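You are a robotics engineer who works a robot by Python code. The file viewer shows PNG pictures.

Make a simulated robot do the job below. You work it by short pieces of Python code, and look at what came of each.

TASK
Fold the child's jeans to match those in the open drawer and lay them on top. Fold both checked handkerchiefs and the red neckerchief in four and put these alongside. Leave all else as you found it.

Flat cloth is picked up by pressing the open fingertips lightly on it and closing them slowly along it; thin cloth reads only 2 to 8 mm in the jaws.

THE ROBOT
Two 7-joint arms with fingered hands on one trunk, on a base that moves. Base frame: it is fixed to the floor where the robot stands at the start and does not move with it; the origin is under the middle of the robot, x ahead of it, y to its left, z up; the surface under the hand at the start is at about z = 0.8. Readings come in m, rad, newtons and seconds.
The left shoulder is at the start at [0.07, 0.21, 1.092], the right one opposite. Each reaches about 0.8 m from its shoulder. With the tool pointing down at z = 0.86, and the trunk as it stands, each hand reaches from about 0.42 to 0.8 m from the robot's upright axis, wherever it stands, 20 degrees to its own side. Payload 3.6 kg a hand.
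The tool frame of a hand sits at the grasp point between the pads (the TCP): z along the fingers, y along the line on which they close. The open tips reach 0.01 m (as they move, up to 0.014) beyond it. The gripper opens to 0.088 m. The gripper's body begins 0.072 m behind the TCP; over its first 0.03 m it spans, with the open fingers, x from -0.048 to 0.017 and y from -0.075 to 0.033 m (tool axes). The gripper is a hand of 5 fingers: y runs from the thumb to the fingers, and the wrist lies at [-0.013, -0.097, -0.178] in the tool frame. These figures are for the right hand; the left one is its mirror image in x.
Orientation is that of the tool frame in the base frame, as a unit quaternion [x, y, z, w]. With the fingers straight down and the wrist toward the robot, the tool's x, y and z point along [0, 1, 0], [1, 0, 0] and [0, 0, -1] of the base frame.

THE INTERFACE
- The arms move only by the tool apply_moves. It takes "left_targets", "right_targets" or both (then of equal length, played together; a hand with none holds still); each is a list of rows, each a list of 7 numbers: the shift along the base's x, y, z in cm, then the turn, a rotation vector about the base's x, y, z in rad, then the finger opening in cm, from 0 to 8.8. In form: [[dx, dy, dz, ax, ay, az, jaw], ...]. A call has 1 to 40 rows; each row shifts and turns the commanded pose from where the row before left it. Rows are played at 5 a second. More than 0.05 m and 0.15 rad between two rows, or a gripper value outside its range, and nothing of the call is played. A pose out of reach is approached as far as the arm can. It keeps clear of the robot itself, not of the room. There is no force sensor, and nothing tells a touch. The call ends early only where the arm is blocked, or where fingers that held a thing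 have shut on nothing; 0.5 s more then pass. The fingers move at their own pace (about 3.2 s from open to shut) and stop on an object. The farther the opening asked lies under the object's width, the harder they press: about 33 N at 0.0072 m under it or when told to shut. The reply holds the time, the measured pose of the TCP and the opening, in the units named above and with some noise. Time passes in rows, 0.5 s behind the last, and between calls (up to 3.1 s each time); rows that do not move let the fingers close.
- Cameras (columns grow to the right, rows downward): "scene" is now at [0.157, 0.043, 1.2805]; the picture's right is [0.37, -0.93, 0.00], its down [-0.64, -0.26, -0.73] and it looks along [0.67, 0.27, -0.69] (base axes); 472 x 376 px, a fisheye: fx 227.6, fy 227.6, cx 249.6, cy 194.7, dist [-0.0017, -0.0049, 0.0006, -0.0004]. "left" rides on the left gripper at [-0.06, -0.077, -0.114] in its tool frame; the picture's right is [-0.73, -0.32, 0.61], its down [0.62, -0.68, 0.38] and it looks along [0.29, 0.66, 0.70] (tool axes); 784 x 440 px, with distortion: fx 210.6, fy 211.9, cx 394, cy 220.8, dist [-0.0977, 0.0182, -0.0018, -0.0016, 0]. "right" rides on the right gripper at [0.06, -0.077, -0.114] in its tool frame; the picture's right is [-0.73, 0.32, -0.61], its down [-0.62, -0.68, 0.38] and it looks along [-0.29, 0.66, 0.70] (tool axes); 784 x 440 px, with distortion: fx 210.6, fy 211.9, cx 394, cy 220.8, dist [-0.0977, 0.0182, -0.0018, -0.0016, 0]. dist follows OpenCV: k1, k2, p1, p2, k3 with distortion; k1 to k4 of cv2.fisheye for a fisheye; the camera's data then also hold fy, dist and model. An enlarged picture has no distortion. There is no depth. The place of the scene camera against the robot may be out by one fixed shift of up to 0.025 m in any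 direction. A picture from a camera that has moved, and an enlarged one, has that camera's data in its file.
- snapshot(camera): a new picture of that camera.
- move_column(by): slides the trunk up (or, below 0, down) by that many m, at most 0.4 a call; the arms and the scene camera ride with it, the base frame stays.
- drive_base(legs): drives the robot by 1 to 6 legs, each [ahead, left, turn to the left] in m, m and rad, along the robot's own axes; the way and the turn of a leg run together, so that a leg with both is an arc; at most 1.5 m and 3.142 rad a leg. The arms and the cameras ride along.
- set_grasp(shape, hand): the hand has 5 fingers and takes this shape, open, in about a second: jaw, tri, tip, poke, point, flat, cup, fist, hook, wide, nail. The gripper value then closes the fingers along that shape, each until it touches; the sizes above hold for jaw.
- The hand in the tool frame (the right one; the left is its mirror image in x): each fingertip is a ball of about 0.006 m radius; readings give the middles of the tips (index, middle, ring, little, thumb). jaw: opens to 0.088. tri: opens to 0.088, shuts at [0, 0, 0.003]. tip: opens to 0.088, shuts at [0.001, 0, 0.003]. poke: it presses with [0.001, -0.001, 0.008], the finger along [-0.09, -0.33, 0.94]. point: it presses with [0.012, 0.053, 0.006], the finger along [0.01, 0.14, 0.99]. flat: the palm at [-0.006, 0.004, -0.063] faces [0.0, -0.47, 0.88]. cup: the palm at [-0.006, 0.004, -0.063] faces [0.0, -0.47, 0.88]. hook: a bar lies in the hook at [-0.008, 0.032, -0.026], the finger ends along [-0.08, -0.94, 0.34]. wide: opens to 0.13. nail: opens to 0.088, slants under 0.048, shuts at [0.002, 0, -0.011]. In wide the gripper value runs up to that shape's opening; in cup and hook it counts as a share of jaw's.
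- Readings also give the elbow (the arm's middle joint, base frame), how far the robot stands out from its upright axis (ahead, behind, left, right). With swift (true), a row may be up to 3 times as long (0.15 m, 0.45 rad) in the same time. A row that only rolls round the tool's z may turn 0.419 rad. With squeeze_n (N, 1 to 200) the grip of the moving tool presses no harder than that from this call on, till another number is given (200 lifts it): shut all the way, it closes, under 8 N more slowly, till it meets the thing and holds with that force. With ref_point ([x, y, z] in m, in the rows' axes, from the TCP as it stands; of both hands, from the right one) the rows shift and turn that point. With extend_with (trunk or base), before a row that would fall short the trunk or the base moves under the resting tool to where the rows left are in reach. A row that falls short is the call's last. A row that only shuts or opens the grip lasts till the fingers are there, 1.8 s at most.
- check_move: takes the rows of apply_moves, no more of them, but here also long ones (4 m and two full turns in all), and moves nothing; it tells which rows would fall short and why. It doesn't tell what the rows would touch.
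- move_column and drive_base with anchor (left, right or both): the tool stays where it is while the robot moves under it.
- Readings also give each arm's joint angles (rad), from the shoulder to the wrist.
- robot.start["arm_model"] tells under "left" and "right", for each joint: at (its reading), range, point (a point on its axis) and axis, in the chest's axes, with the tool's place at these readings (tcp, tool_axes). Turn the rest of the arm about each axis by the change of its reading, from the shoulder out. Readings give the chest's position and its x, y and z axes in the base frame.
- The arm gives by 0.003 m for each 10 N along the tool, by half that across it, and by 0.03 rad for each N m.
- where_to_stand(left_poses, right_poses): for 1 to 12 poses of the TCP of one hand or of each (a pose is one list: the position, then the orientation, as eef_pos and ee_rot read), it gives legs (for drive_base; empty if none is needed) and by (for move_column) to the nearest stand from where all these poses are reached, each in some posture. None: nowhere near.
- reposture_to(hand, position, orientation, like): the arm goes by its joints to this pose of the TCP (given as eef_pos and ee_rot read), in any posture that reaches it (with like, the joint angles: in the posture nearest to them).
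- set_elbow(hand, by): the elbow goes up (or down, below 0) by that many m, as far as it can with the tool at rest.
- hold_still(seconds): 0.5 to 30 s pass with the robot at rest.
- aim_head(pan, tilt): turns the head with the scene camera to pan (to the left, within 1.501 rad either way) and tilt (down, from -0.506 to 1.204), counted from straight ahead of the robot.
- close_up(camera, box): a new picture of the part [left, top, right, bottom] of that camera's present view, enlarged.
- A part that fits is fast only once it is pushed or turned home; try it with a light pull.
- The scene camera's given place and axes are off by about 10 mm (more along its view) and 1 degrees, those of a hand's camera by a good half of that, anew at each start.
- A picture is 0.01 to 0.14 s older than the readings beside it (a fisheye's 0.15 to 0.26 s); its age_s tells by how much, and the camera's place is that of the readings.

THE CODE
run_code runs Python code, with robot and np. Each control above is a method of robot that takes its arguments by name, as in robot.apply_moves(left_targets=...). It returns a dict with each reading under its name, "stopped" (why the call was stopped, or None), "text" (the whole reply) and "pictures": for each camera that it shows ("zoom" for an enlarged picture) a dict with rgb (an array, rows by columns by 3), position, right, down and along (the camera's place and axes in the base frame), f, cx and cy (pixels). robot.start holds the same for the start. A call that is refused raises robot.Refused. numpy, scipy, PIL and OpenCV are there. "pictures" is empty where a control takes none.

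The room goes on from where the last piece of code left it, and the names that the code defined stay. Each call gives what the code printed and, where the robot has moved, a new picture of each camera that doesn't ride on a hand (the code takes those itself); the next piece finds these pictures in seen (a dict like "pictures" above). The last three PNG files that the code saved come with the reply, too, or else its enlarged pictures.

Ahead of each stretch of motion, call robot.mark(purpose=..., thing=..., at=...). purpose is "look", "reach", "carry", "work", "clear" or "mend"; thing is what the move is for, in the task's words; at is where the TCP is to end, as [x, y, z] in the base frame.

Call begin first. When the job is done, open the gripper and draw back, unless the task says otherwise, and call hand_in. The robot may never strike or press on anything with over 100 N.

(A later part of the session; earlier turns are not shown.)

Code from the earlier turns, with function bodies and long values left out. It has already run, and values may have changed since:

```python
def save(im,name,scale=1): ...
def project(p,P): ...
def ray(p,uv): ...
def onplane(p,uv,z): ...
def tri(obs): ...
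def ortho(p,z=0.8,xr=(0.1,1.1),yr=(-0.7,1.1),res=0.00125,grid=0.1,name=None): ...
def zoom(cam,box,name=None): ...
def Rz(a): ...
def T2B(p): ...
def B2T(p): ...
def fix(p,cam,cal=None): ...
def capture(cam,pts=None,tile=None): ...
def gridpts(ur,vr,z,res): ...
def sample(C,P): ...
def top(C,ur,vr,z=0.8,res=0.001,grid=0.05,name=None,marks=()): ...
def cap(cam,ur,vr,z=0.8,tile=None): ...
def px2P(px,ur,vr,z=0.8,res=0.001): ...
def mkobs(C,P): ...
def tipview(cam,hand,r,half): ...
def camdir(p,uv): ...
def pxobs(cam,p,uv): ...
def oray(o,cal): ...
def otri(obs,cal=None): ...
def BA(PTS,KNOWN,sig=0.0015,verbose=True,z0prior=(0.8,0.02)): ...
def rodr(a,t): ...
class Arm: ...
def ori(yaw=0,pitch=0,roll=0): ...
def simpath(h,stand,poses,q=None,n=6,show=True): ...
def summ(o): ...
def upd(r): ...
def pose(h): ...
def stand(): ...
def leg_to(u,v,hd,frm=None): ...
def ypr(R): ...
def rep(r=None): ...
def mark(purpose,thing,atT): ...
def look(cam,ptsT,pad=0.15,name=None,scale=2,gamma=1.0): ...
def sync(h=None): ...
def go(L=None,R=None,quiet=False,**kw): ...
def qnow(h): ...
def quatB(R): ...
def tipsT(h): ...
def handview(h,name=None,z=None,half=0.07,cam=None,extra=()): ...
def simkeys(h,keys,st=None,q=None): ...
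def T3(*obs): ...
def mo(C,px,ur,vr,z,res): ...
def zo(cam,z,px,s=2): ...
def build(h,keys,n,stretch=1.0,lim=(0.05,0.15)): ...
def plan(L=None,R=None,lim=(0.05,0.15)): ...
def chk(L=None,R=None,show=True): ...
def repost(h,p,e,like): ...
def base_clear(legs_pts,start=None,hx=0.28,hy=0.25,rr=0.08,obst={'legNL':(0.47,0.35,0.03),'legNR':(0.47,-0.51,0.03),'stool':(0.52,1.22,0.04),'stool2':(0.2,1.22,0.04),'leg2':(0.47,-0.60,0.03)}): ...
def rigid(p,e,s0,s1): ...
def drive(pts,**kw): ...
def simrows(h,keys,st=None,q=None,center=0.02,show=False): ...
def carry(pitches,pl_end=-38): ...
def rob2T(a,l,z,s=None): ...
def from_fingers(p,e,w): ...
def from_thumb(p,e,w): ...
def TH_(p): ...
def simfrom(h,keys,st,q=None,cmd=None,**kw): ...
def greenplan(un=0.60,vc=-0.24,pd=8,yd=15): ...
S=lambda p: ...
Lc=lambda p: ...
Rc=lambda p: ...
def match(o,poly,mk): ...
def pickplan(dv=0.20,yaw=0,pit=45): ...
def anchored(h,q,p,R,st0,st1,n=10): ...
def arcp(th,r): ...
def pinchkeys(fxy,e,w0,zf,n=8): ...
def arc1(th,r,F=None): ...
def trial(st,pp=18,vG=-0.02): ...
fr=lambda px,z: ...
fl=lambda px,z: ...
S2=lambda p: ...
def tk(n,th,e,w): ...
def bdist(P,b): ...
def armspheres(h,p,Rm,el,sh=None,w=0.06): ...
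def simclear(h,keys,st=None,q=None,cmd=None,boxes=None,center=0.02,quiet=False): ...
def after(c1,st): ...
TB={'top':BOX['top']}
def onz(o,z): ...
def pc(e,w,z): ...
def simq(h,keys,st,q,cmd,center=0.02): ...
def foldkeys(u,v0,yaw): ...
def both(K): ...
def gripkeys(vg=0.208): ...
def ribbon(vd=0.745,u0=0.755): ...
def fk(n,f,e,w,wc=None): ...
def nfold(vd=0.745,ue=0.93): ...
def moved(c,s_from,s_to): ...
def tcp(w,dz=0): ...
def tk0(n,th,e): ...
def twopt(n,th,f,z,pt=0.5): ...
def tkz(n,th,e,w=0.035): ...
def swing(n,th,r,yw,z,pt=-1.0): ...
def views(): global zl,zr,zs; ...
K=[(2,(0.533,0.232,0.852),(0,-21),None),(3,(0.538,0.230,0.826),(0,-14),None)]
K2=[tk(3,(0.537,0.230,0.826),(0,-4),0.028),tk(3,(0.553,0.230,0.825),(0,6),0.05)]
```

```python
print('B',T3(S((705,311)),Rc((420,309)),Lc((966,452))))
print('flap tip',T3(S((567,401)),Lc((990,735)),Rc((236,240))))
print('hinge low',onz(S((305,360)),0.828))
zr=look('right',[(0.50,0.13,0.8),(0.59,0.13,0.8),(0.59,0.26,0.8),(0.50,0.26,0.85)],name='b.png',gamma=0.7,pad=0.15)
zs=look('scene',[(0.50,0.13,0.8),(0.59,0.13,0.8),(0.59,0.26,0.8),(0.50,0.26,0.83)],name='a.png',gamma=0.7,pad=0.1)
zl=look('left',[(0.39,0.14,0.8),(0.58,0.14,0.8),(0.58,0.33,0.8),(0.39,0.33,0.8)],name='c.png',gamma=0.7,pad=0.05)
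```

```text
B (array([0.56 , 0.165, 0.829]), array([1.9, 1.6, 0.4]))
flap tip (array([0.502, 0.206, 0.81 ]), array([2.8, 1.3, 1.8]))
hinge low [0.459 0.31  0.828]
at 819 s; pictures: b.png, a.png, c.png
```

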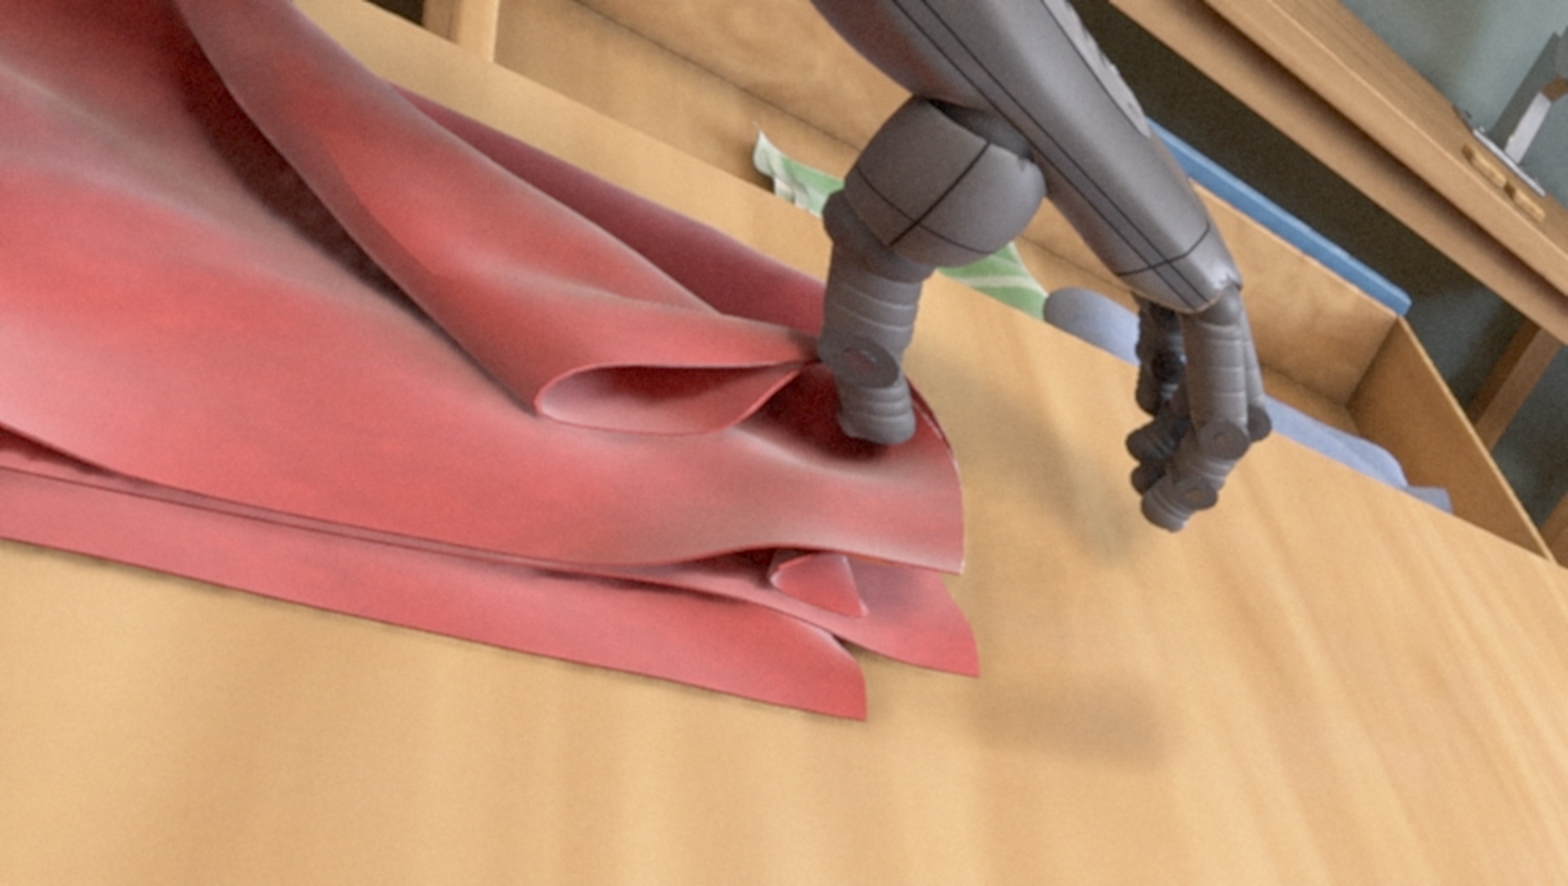

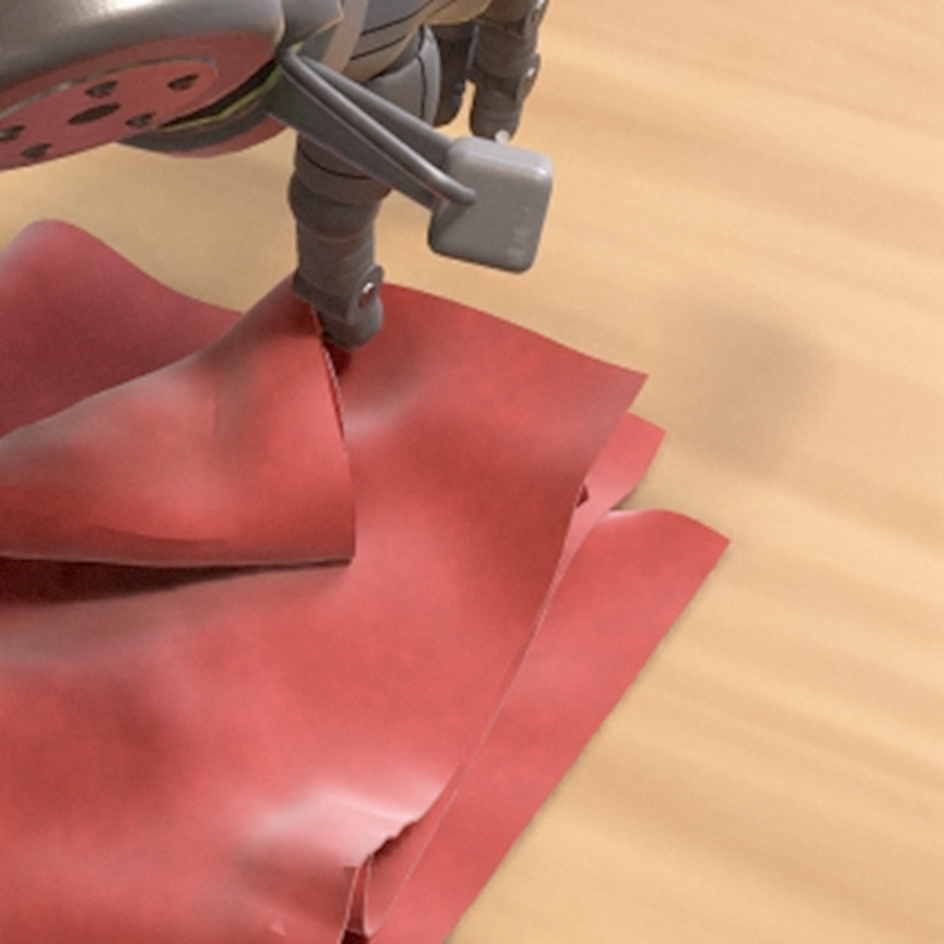

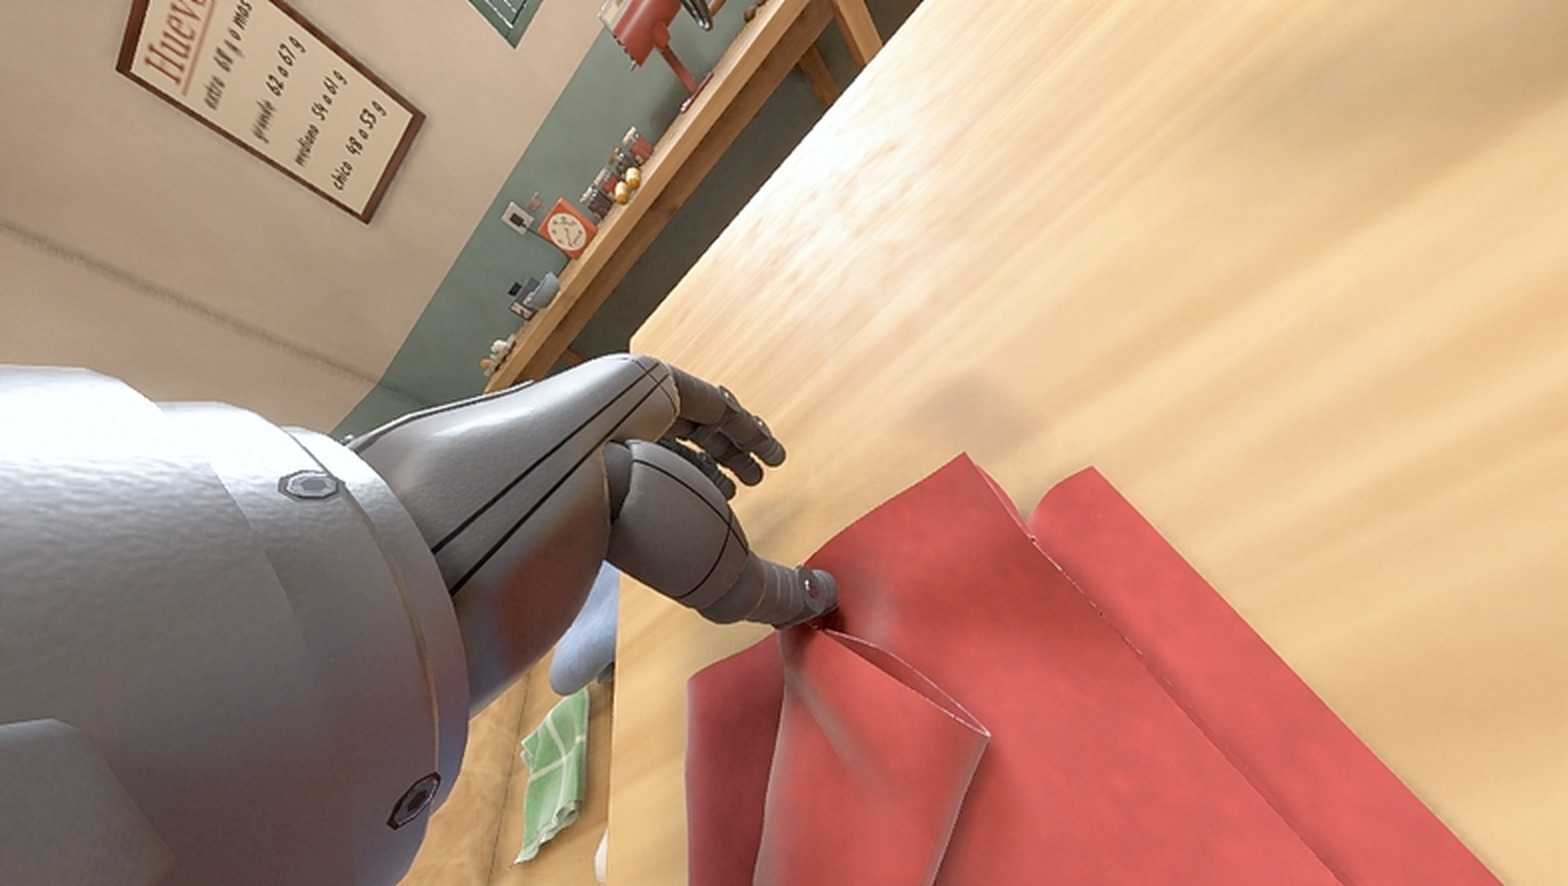

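```python
K=[tk(3,(0.543,0.234,0.8215),(0,10,14),0.05),tk(3,(0.538,0.258,0.821),(0,12,22),0.05),tk(2,(0.540,0.278,0.821),(0,12,22),0.05)]
K3=[tk(3,(0.552,0.305,0.821),(0,12,18),0.05),tk(2,(0.564,0.328,0.823),(0,12,14),0.05)]
simclear('left',K+K3,boxes=TB)
if chk(L=K+K3):
    mark('work','red neckerchief',K3[-1][1])
    go(L=K); views(); print(tipsT('left').round(3))
```

```text
left [ 2.000e-02 -4.000e-02  2.601e+01  1.150e+00] err 0.000 margin 0.37 j6 q6 -1.05..-0.71 q [ 1.33  0.44 -1.72  1.29  0.57 -0.71  0.89] el [0.2  0.39 1.07] {'top': (0.039, 'thumb', 5)}
check (13 rows): every row is in reach
left dev mm [-0.3  0.   0.3] deg [ 0.1  0.1 -0.2]
left [0.5696 0.2773 0.8296] [-0.2 11.9 22.1] w 0.0504 q [ 1.34  0.39 -1.79  1.5   0.36 -1.01  1.09] elbow [0.21 0.38 1.07]
right [ 0.6104 -0.041   0.9299] [41.8 24.1 -0. ] w 0.0484 q [ 1.54  1.34 -1.86  2.16  0.34 -0.58  1.26] elbow [ 0.39 -0.42  1.14]
stand [ 2.4000e-02 -4.5000e-02  2.6012e+01  1.1470e+00] t 821.2
[[0.601 0.275 0.831]
 [0.601 0.288 0.835]
 [0.598 0.298 0.845]
 [0.597 0.307 0.859]
 [0.539 0.278 0.82 ]]
at 821 s; pictures: scene, a.png, b.png, c.png
```

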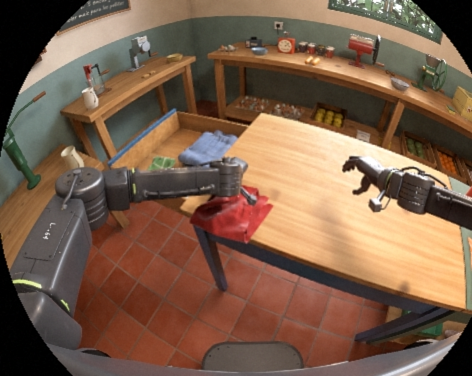

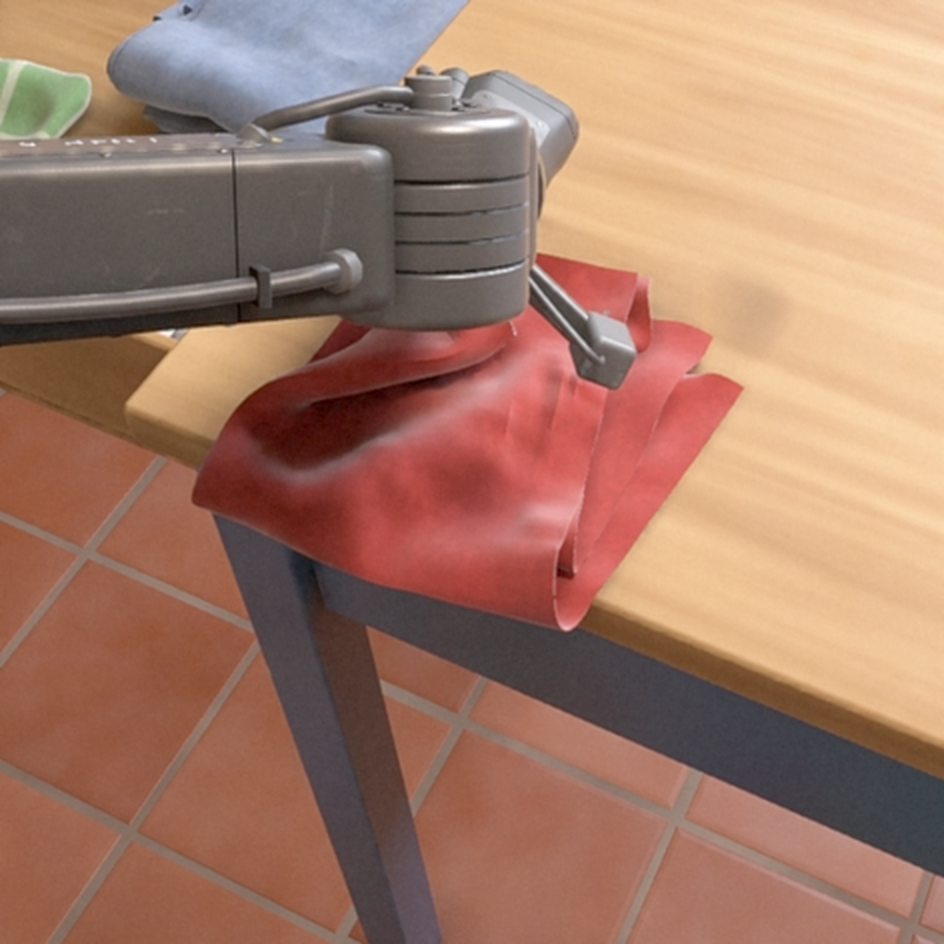

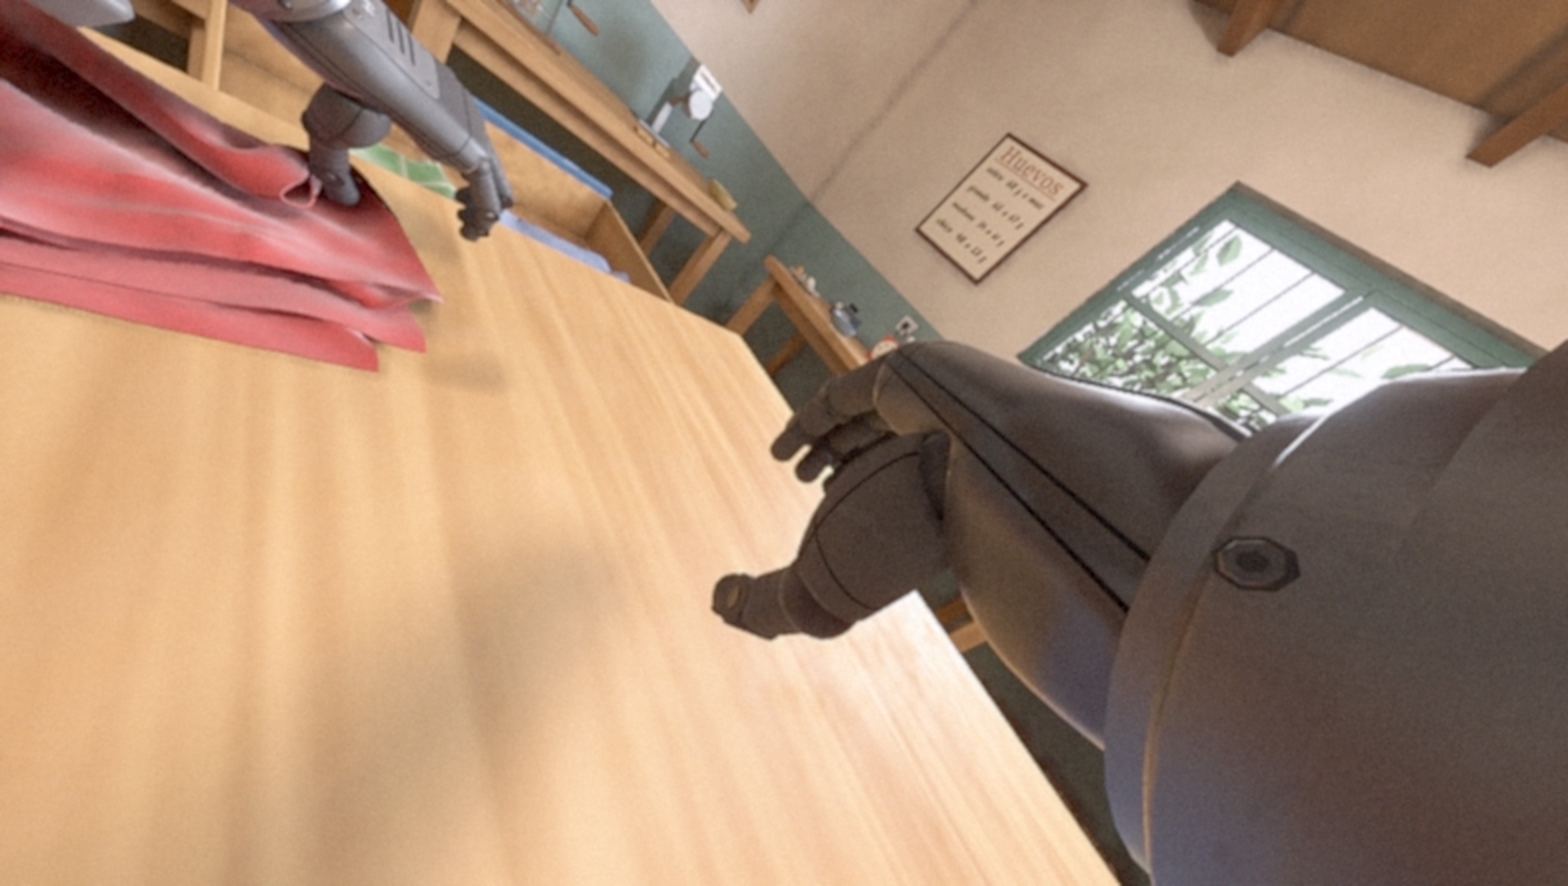

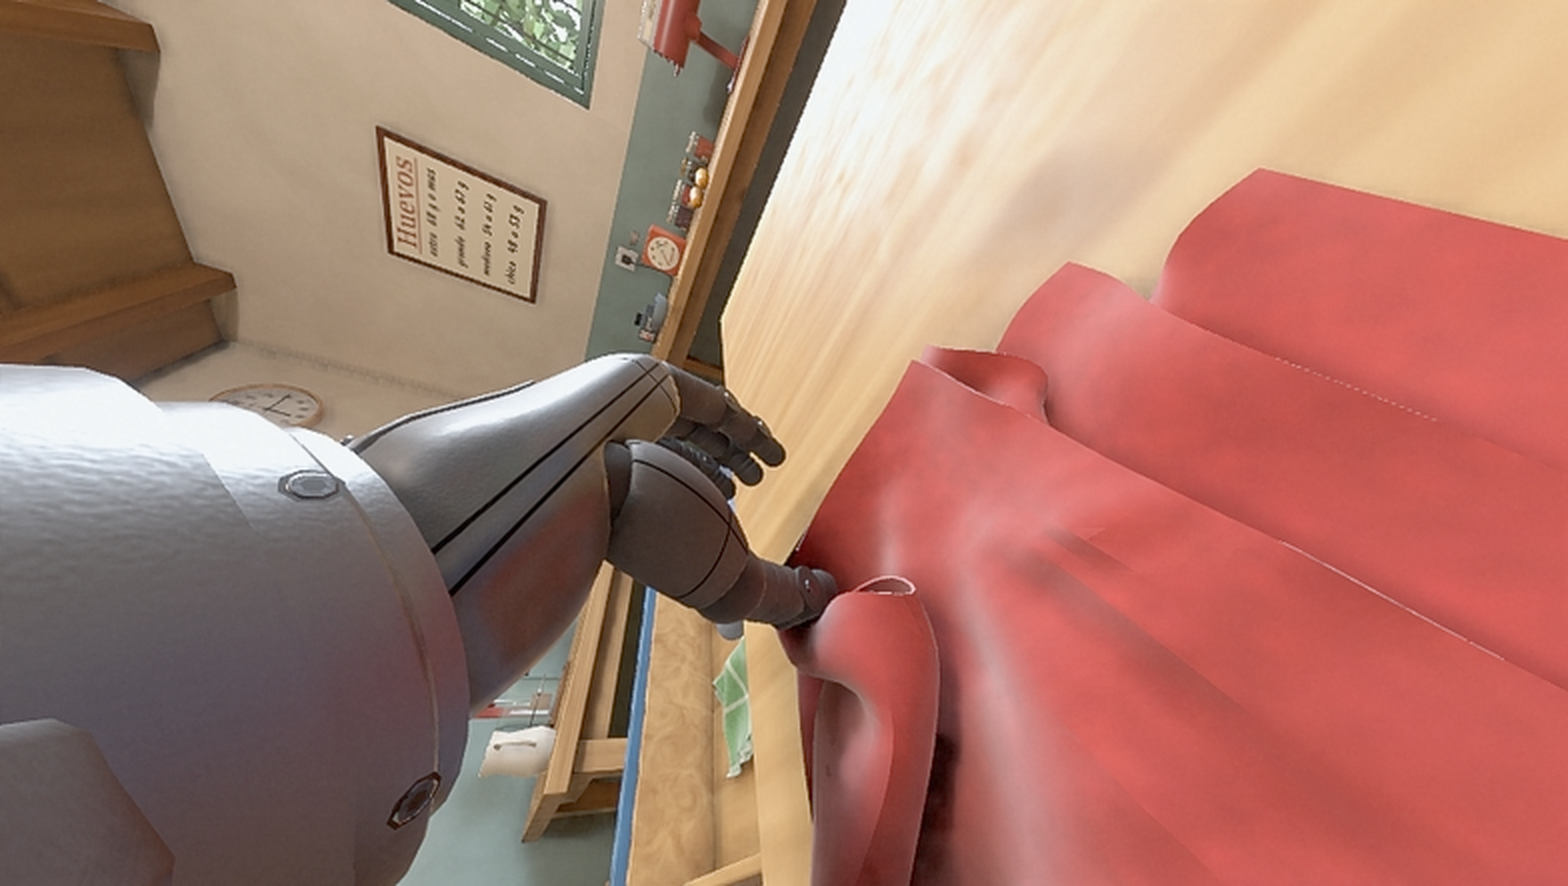

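```python
print('B',T3(S((638,273)),Lc((915,360))),T3(S((638,273)),Lc((915,360)),Rc((432,293))))
print('C',T3(S((651,279)),Lc((930,345)),Rc((442,301))))
print('A',T3(S((712,336)),Lc((1068,262)),Rc((426,351))),'D',T3(S((743,386)),Lc((1259,168)),Rc((378,371))))
print('flap tip',T3(Lc((914,590)),Rc((283,200))),T3(S((513,332)),Lc((914,590))))
print('C bulge',T3(S((650,335)),Lc((1045,375))))
for px in [(660,320),(690,324),(560,258),(600,266)]: print(px,onz(S(px),0.806),onz(S(px),0.818))
zr=look('right',[(0.50,0.15,0.8),(0.60,0.15,0.8),(0.60,0.30,0.8),(0.50,0.30,0.85)],name='b.png',gamma=0.7,pad=0.15)
zs=look('scene',[(0.52,0.13,0.8),(0.61,0.13,0.8),(0.61,0.26,0.8),(0.52,0.26,0.83)],name='a.png',gamma=0.7,pad=0.1)
```

```text
B (array([0.575, 0.205, 0.818]), array([0.6, 0.6])) (array([0.575, 0.204, 0.818]), array([0.6, 1.1, 1.3]))
C (array([0.578, 0.199, 0.816]), array([1.4, 0.6, 1.1]))
A (array([0.57 , 0.164, 0.801]), array([1.8, 0.8, 1. ])) D (array([0.548, 0.14 , 0.801]), array([1.4, 0.8, 0.7]))
flap tip (array([0.516, 0.237, 0.824]), array([0.5, 0.5])) (array([0.517, 0.239, 0.822]), array([0.8, 0.8]))
C bulge (array([0.556, 0.189, 0.798]), array([2.2, 2.2]))
(660, 320) [0.563 0.187 0.806] [0.553 0.183 0.818]
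(690, 324) [0.567 0.173 0.806] [0.557 0.17  0.818]
(560, 258) [0.579 0.246 0.806] [0.569 0.241 0.818]
(600, 266) [0.582 0.227 0.806] [0.572 0.222 0.818]
at 821 s; pictures: b.png, a.png
```

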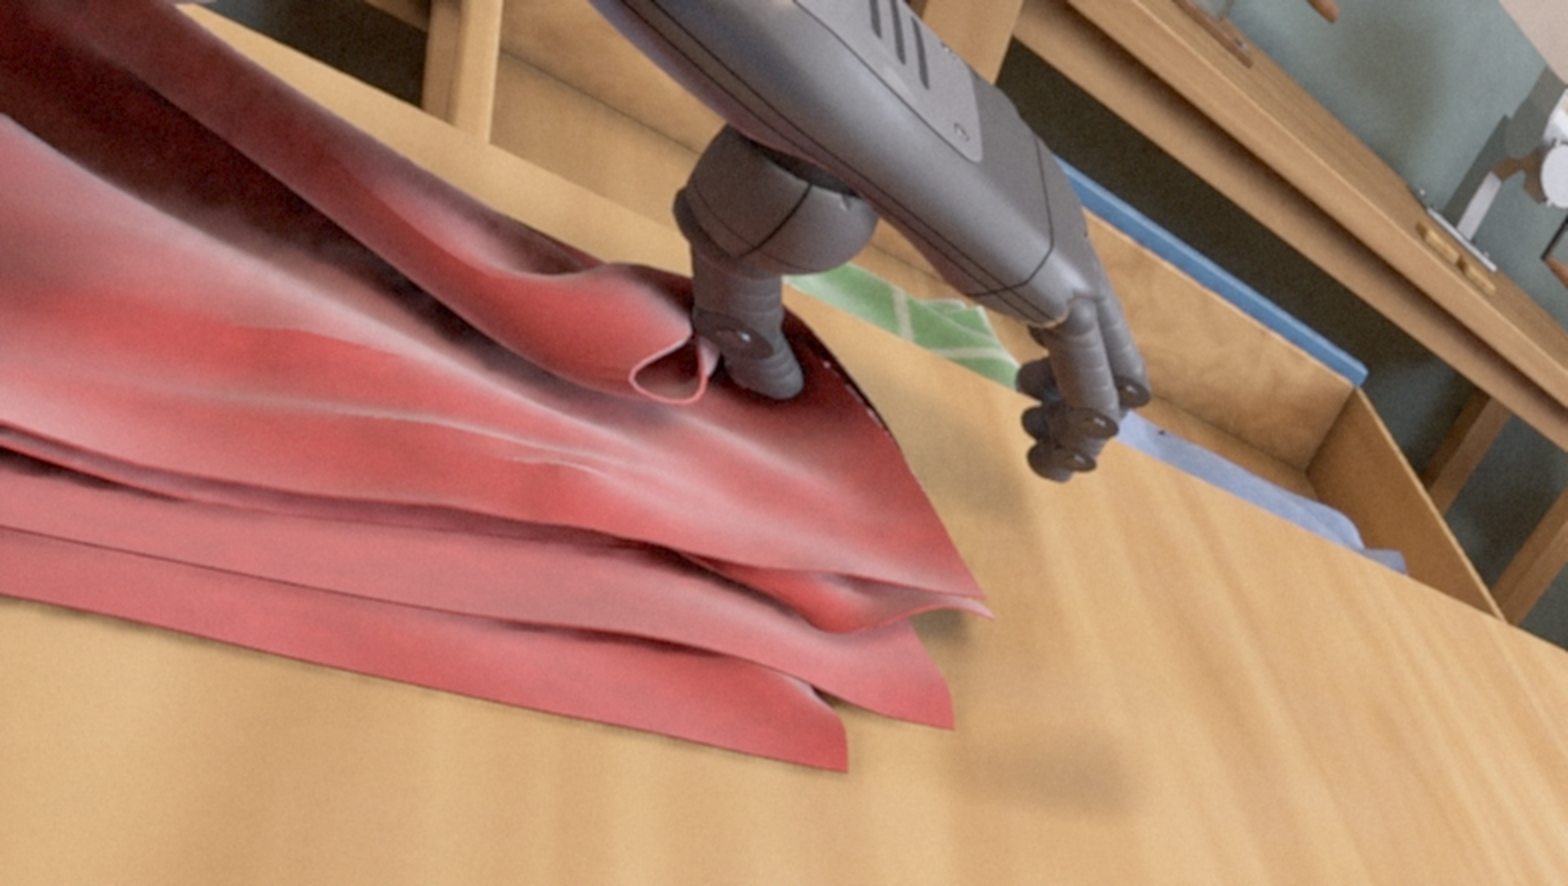

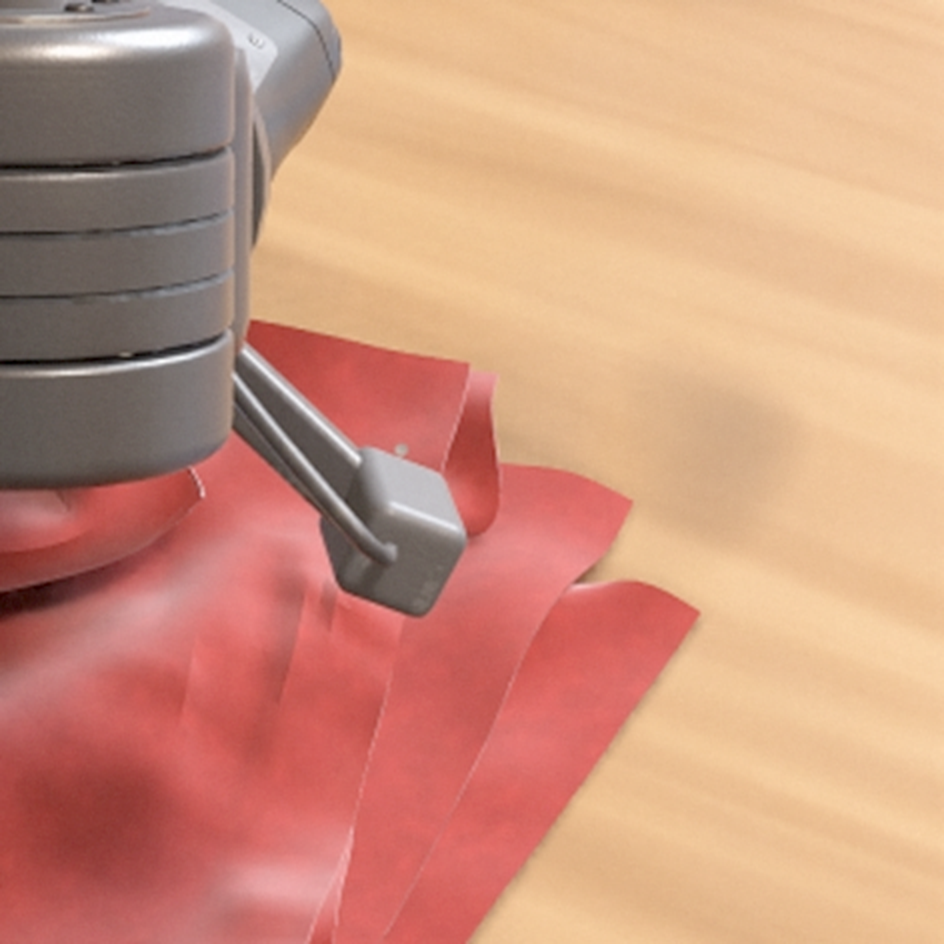

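```python
for yw,pt in [(95,38),(105,36),(115,34),(125,32)]:
    d=np.array([np.cos(np.radians(yw)),np.sin(np.radians(yw))]); e=np.array([0.566,0.212]); s=e-0.035*d; s2=e-0.08*d
    KR=[tk(8,(s2[0],s2[1],0.85),(yw,pt),0.04),tk(3,(s[0],s[1],0.812),(yw,pt),0.04),tk(3,(e[0],e[1],0.811),(yw,pt),0.04)]
    print(yw); simclear('right',KR,boxes=TB); chk(R=KR)
```

```text
95
right [ 2.000e-02 -4.000e-02  2.601e+01  1.150e+00] err 0.000 margin 0.40 j4 q6 -0.51..0.50 q [ 1.2   0.44 -1.75  1.09  0.13  0.49  1.11] el [ 0.47 -0.18  1.04] {'top': (0.022, 'thumb', 15)}
check (16 rows): every row is in reach
105
right [ 2.000e-02 -4.000e-02  2.601e+01  1.150e+00] err 0.000 margin 0.40 j4 q6 -0.51..0.79 q [ 1.31  0.33 -1.98  0.89  0.25  0.76  1.11] el [ 0.47 -0.15  1.06] {'top': (0.023, 'thumb', 18)}
check (19 rows): every row is in reach
115
right [ 2.000e-02 -4.000e-02  2.601e+01  1.150e+00] err 0.000 margin 0.24 j3 q6 -0.50..1.11 q [ 1.31  0.18 -2.06  0.59  0.19  1.06  1.16] el [ 0.45 -0.1   1.05] {'top': (0.024, 'thumb', 19)}
check (21 rows): every row is in reach
125
right [ 2.000e-02 -4.000e-02  2.601e+01  1.150e+00] err 0.013 margin 0.00 j6 q6 -0.50..1.41 q [ 1.26  0.07 -1.94  0.35 -0.03  1.3   1.21] el [ 0.44 -0.07  1.04] {'top': (0.025, 'thumb', 21)}
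check (24 rows): right hand would fall short: row 13, 14 (row 13: joint 6 at its end (1 is at the shoulder); short by 0.005 m and 0.017 rad; the last pose is in reach with the trunk moved by -0.05 m; with extend_with the robot looks for a place from which the rows are in reach)
at 821 s; pictures: scene
```

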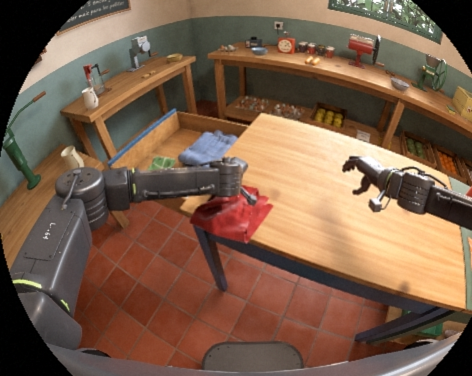

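```python
def handgap(KL,KR):
    a,P=plan(KL,KR); out=[]
    def pts(h,p,Rm,w):
        sx=1 if h=='right' else -1
        L=[(0.005,w/2+0.006,0.003,0.007),(-0.023,w/2+0.006,0,0.007),(0,-w/2-0.006,0.002,0.007),(0,-w/2-0.012,-0.02,0.011),(0,-0.04,-0.05,0.02),(0.008,0.045,-0.045,0.012),(-0.03,0.045,-0.045,0.012),(0.008,w/2+0.016,-0.02,0.009),(-0.025,w/2+0.016,-0.02,0.009),(0.0,0.015,-0.075,0.02),(-0.028,0.015,-0.075,0.02),(-0.014,-0.025,-0.09,0.036),(-0.013,-0.06,-0.13,0.042),(0.064,-0.083,-0.12,0.024),(-0.013,-0.097,-0.178,0.05)]
        return [(p+Rm@np.array([sx*x,y,z]),r) for x,y,z,r in L]
    for (pl,Rl,wl),(pr,Rr,wr) in zip(P['left'],P['right']):
        A_=pts('left',pl,Rl,wl);B_=pts('right',pr,Rr,wr)
        out.append(min((np.linalg.norm(x-y)-r-s,i,j) for i,(x,r) in enumerate(A_) for j,(y,s) in enumerate(B_)))
    return min(out)
E=(105,36)
KL=[tk(6,(0.539,0.278,0.821),(0,12,-8),0.05),tk(7,(0.539,0.278,0.821),(0,12,-8),0.05)]
KR=[tk(10,(0.592,0.125,0.848),E,0.03),tk(3,(0.582,0.178,0.811),E,0.03)]
KR2=[tk(2,(0.576,0.205,0.8078),E,0.03),tk(2,(0.566,0.213,0.8105),E,0.03)]
print(handgap(KL+[(4,None,None,None)],KR+KR2))
simclear('right',KR+KR2,boxes=TB)
if chk(L=KL+[(4,None,None,None)],R=KR+KR2):
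    mark('reach','red neckerchief',KR2[-1][1])
    go(L=KL,R=KR)
    zs=look('scene',[(0.50,0.13,0.8),(0.61,0.13,0.8),(0.61,0.30,0.8),(0.50,0.30,0.83)],name='a.png',gamma=0.7,pad=0.1)
    zr=look('right',[(0.50,0.15,0.8),(0.60,0.15,0.8),(0.60,0.30,0.8),(0.50,0.30,0.85)],name='b.png',gamma=0.7,pad=0.05)
    zl=look('left',[(0.50,0.15,0.8),(0.60,0.15,0.8),(0.60,0.30,0.8),(0.50,0.30,0.85)],name='c.png',gamma=0.7,pad=0.05)
    print(tipsT('right').round(3))
```

```text
(np.float64(0.010679185546802188), 5, 6)
right [ 2.000e-02 -4.000e-02  2.601e+01  1.150e+00] err 0.000 margin 0.40 j4 q6 -0.50..0.83 q [ 1.31  0.33 -1.99  0.88  0.26  0.77  1.09] el [ 0.47 -0.15  1.06] {'top': (0.02, 'thumb', 15)}
check (18 rows): every row is in reach
left dev mm [-0.4 -0.1  0.5] deg [-0.  -0.4 -0. ]
right dev mm [ 0.4  0.3 -0.2] deg [ 0.2  0.2 -0.2]
left [0.5685 0.2782 0.8299] [-0.  12.4 -8. ] w 0.0504 q [ 1.32  0.55 -1.72  1.43  0.83 -0.49  0.9 ] elbow [0.18 0.42 1.07]
right [0.5783 0.1935 0.8248] [104.7  36.2   0.2] w 0.0307 q [ 1.35  0.42 -2.06  0.96  0.34  0.81  1.03] elbow [ 0.47 -0.17  1.07]
stand [ 2.4000e-02 -4.5000e-02  2.6012e+01  1.1470e+00] t 825.2
[[0.569 0.211 0.835]
 [0.582 0.214 0.835]
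 [0.596 0.215 0.838]
 [0.608 0.215 0.848]
 [0.582 0.177 0.811]]
at 825 s; pictures: scene, a.png, b.png, c.png
```

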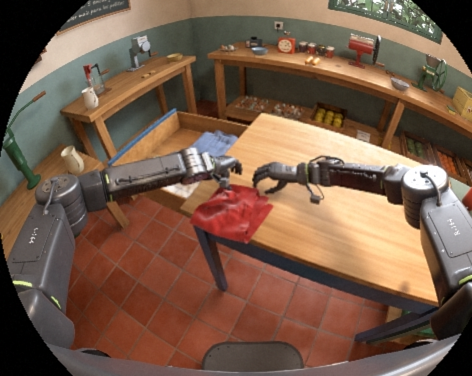

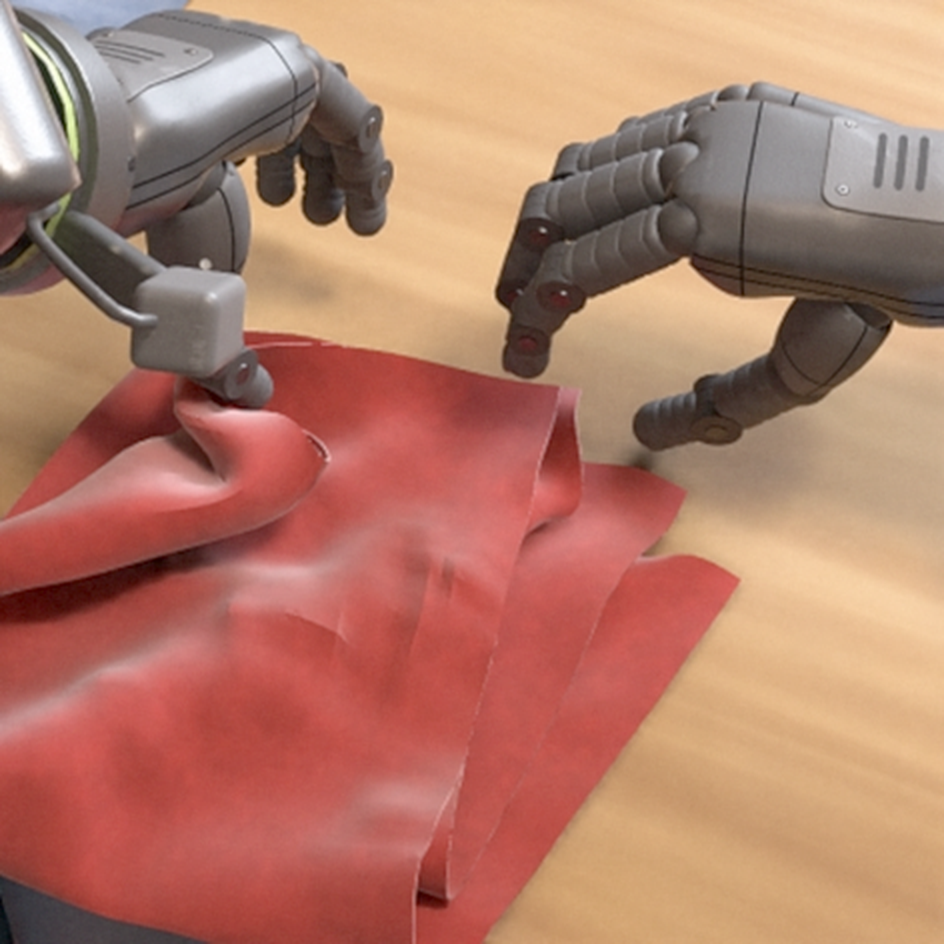

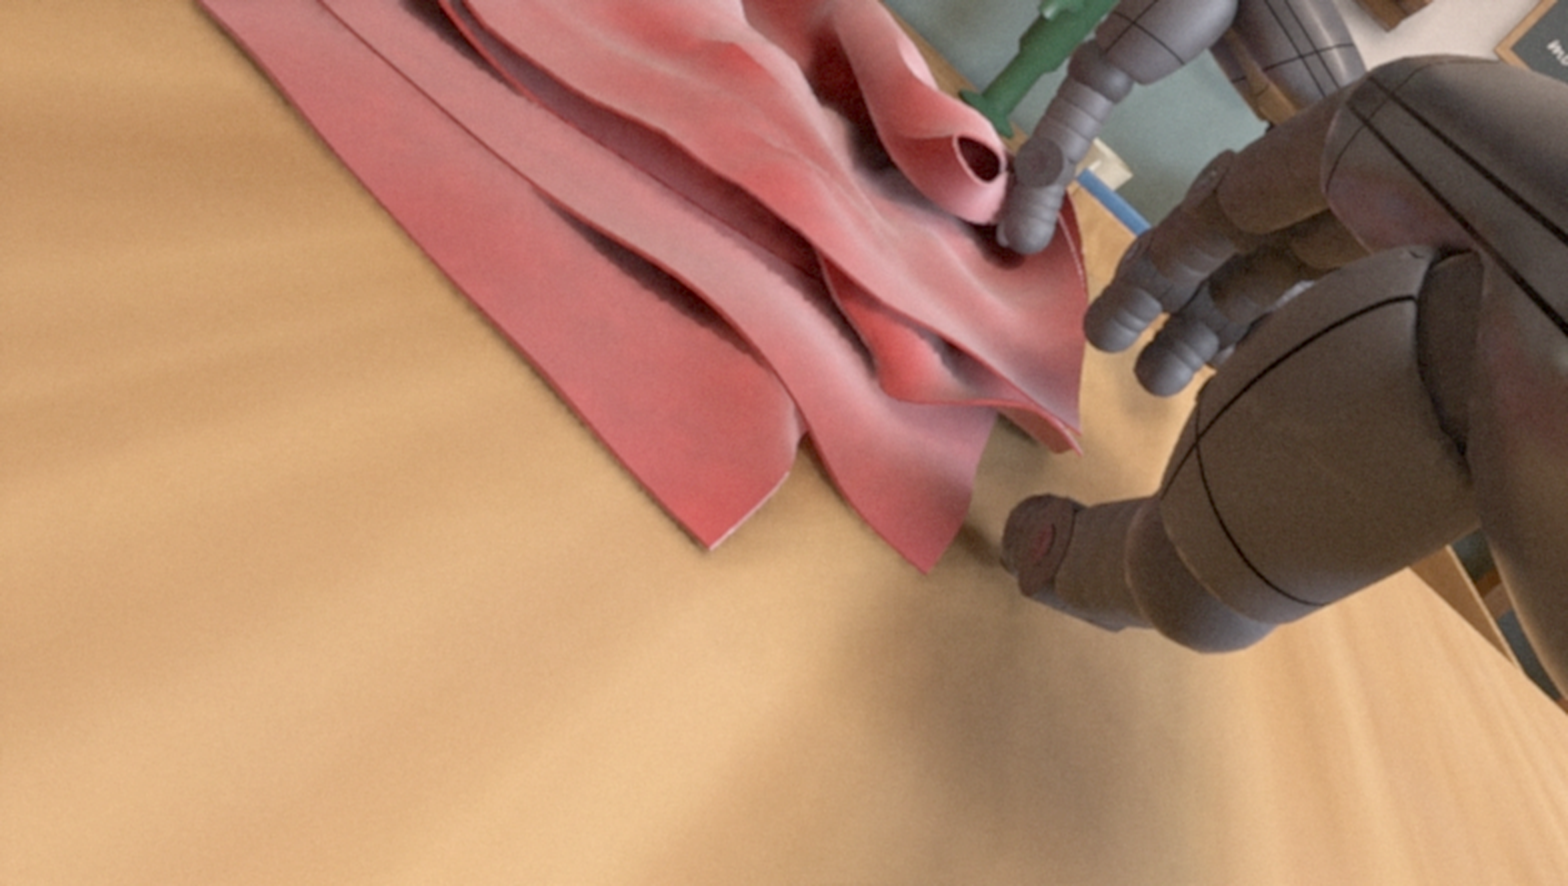

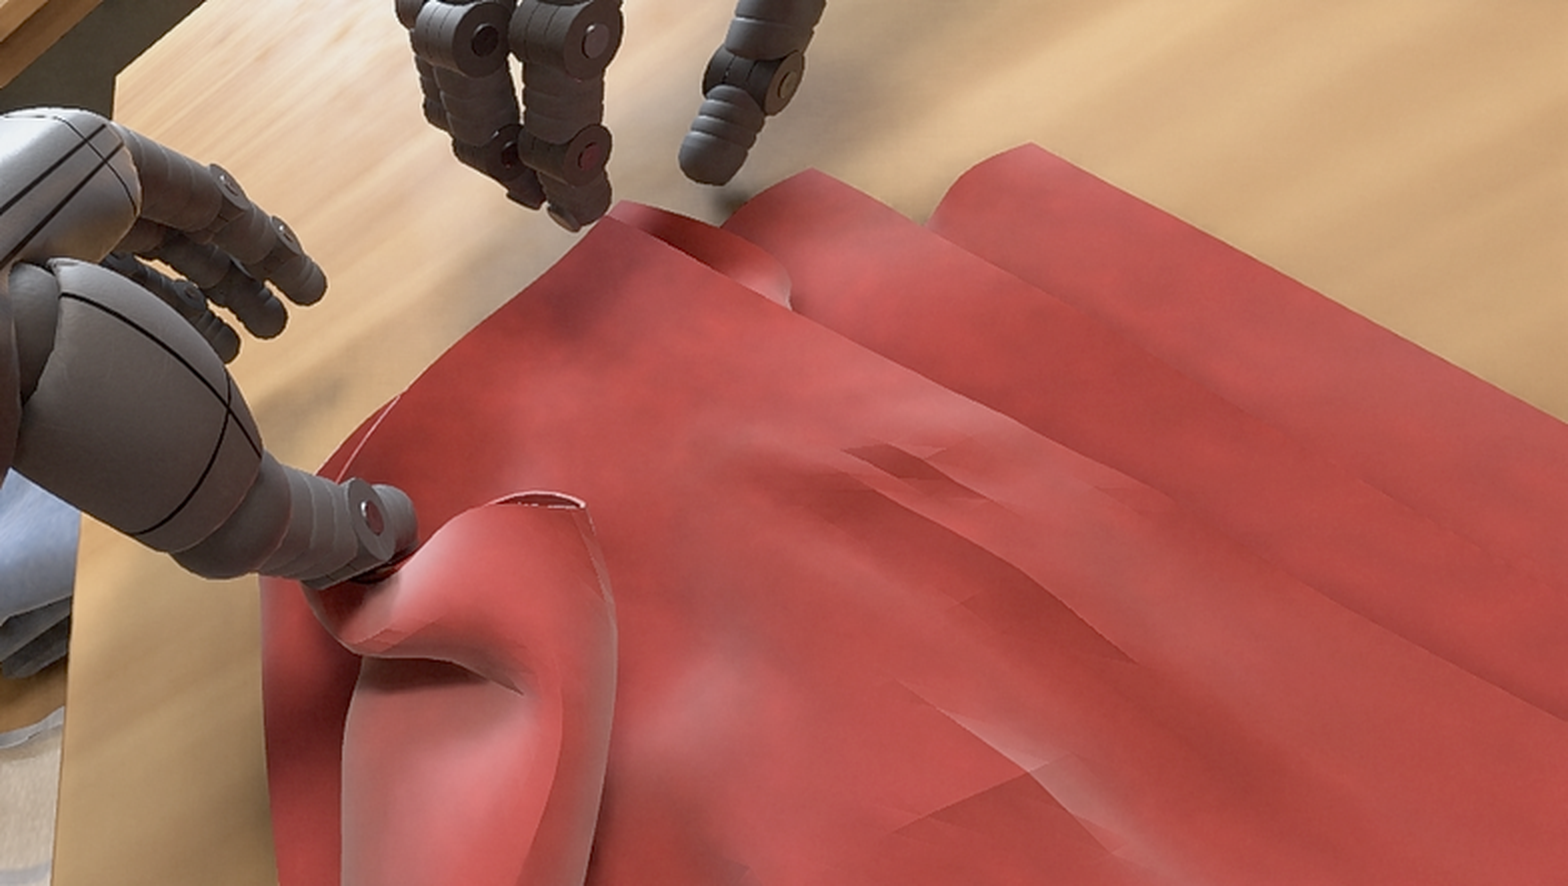

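```python
print('B',T3(S((559,387)),Lc((607,215)),Rc((1080,433))))
print('C',T3(S((581,390)),Lc((623,200)),Rc((1082,456))))
print('A',T3(S((686,490)),Lc((812,168)),Rc((926,574))))
print('thumb',T3(S((655,425)),Lc((708,157))),'index',T3(S((526,357)),Lc((577,205)),Rc((1113,322))))
print('A edge cross',T3(S((582,462)),Lc((722,226))))
for px in [(970,500),(975,465),(995,415)]: print(match(Rc(px),[(686,490),(655,472),(620,464),(582,462)],S))
for px in [(1000,405),(900,400),(875,370)]: print('Chem',match(Rc(px),[(623,200),(680,212),(740,235),(780,270),(790,305)],Lc))
```

```text
B (array([0.576, 0.205, 0.816]), array([1.4, 1.2, 0.4]))
C (array([0.579, 0.199, 0.815]), array([1.6, 1.2, 0.5]))
A (array([0.57 , 0.164, 0.801]), array([1.5, 1.2, 0.7]))
thumb (array([0.583, 0.178, 0.807]), array([1.3, 1.3])) index (array([0.567, 0.211, 0.834]), array([1.6, 1.3, 0.8]))
A edge cross (array([0.561, 0.19 , 0.809]), array([2., 2.]))
(array([0.568, 0.189, 0.799]), array([0.6, 0.6]))
(array([0.565, 0.19 , 0.804]), array([1.1, 1.1]))
(array([0.559, 0.179, 0.817]), array([2.9, 2.9]))
Chem (array([0.562, 0.193, 0.815]), array([0.1, 0.1]))
Chem (array([0.548, 0.189, 0.805]), array([0.1, 0.1]))
Chem (array([0.542, 0.192, 0.805]), array([0.7, 0.7]))
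at 825 s; pictures: none, as the robot has not moved
```

```python
KR2=[tk(3,(0.577,0.205,0.8078),E,0.03),tk(2,(0.568,0.214,0.8115),E,0.03),tk(3,(0.566,0.215,0.815),E,0.014),tk0(3,(0.566,0.215,0.817),E),(2,None,None,None)]
if chk(R=KR2):
    go(R=KR2,squeeze_n=10)
    zs=look('scene',[(0.50,0.13,0.8),(0.61,0.13,0.8),(0.61,0.30,0.8),(0.50,0.30,0.83)],name='a.png',gamma=0.7,pad=0.1)
    zr=look('right',[(0.50,0.15,0.8),(0.60,0.15,0.8),(0.60,0.30,0.8),(0.50,0.30,0.85)],name='b.png',gamma=0.7,pad=0.05)
    zl=look('left',[(0.50,0.15,0.8),(0.60,0.15,0.8),(0.60,0.30,0.8),(0.50,0.30,0.85)],name='c.png',gamma=0.7,pad=0.05)
    print(tipsT('right').round(3))
```

```text
check (13 rows): every row is in reach
right dev mm [0.1 0.3 0.1] deg [ 0.2  0.2 -0.2]
left [0.5685 0.2781 0.8299] [ 0.  12.3 -8.1] w 0.0504 q [ 1.32  0.55 -1.72  1.43  0.83 -0.49  0.9 ] elbow [0.17 0.41 1.07]
right [0.5658 0.2162 0.8215] [104.7  36.2   0.2] w 0.0 q [ 1.34  0.38 -2.04  0.95  0.34  0.76  1.03] elbow [ 0.47 -0.16  1.07]
stand [ 2.4000e-02 -4.5000e-02  2.6012e+01  1.1470e+00] t 828.9
[[0.559 0.222 0.821]
 [0.575 0.219 0.818]
 [0.589 0.222 0.821]
 [0.601 0.22  0.829]
 [0.567 0.213 0.815]]
at 829 s; pictures: scene, a.png, b.png, c.png
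```

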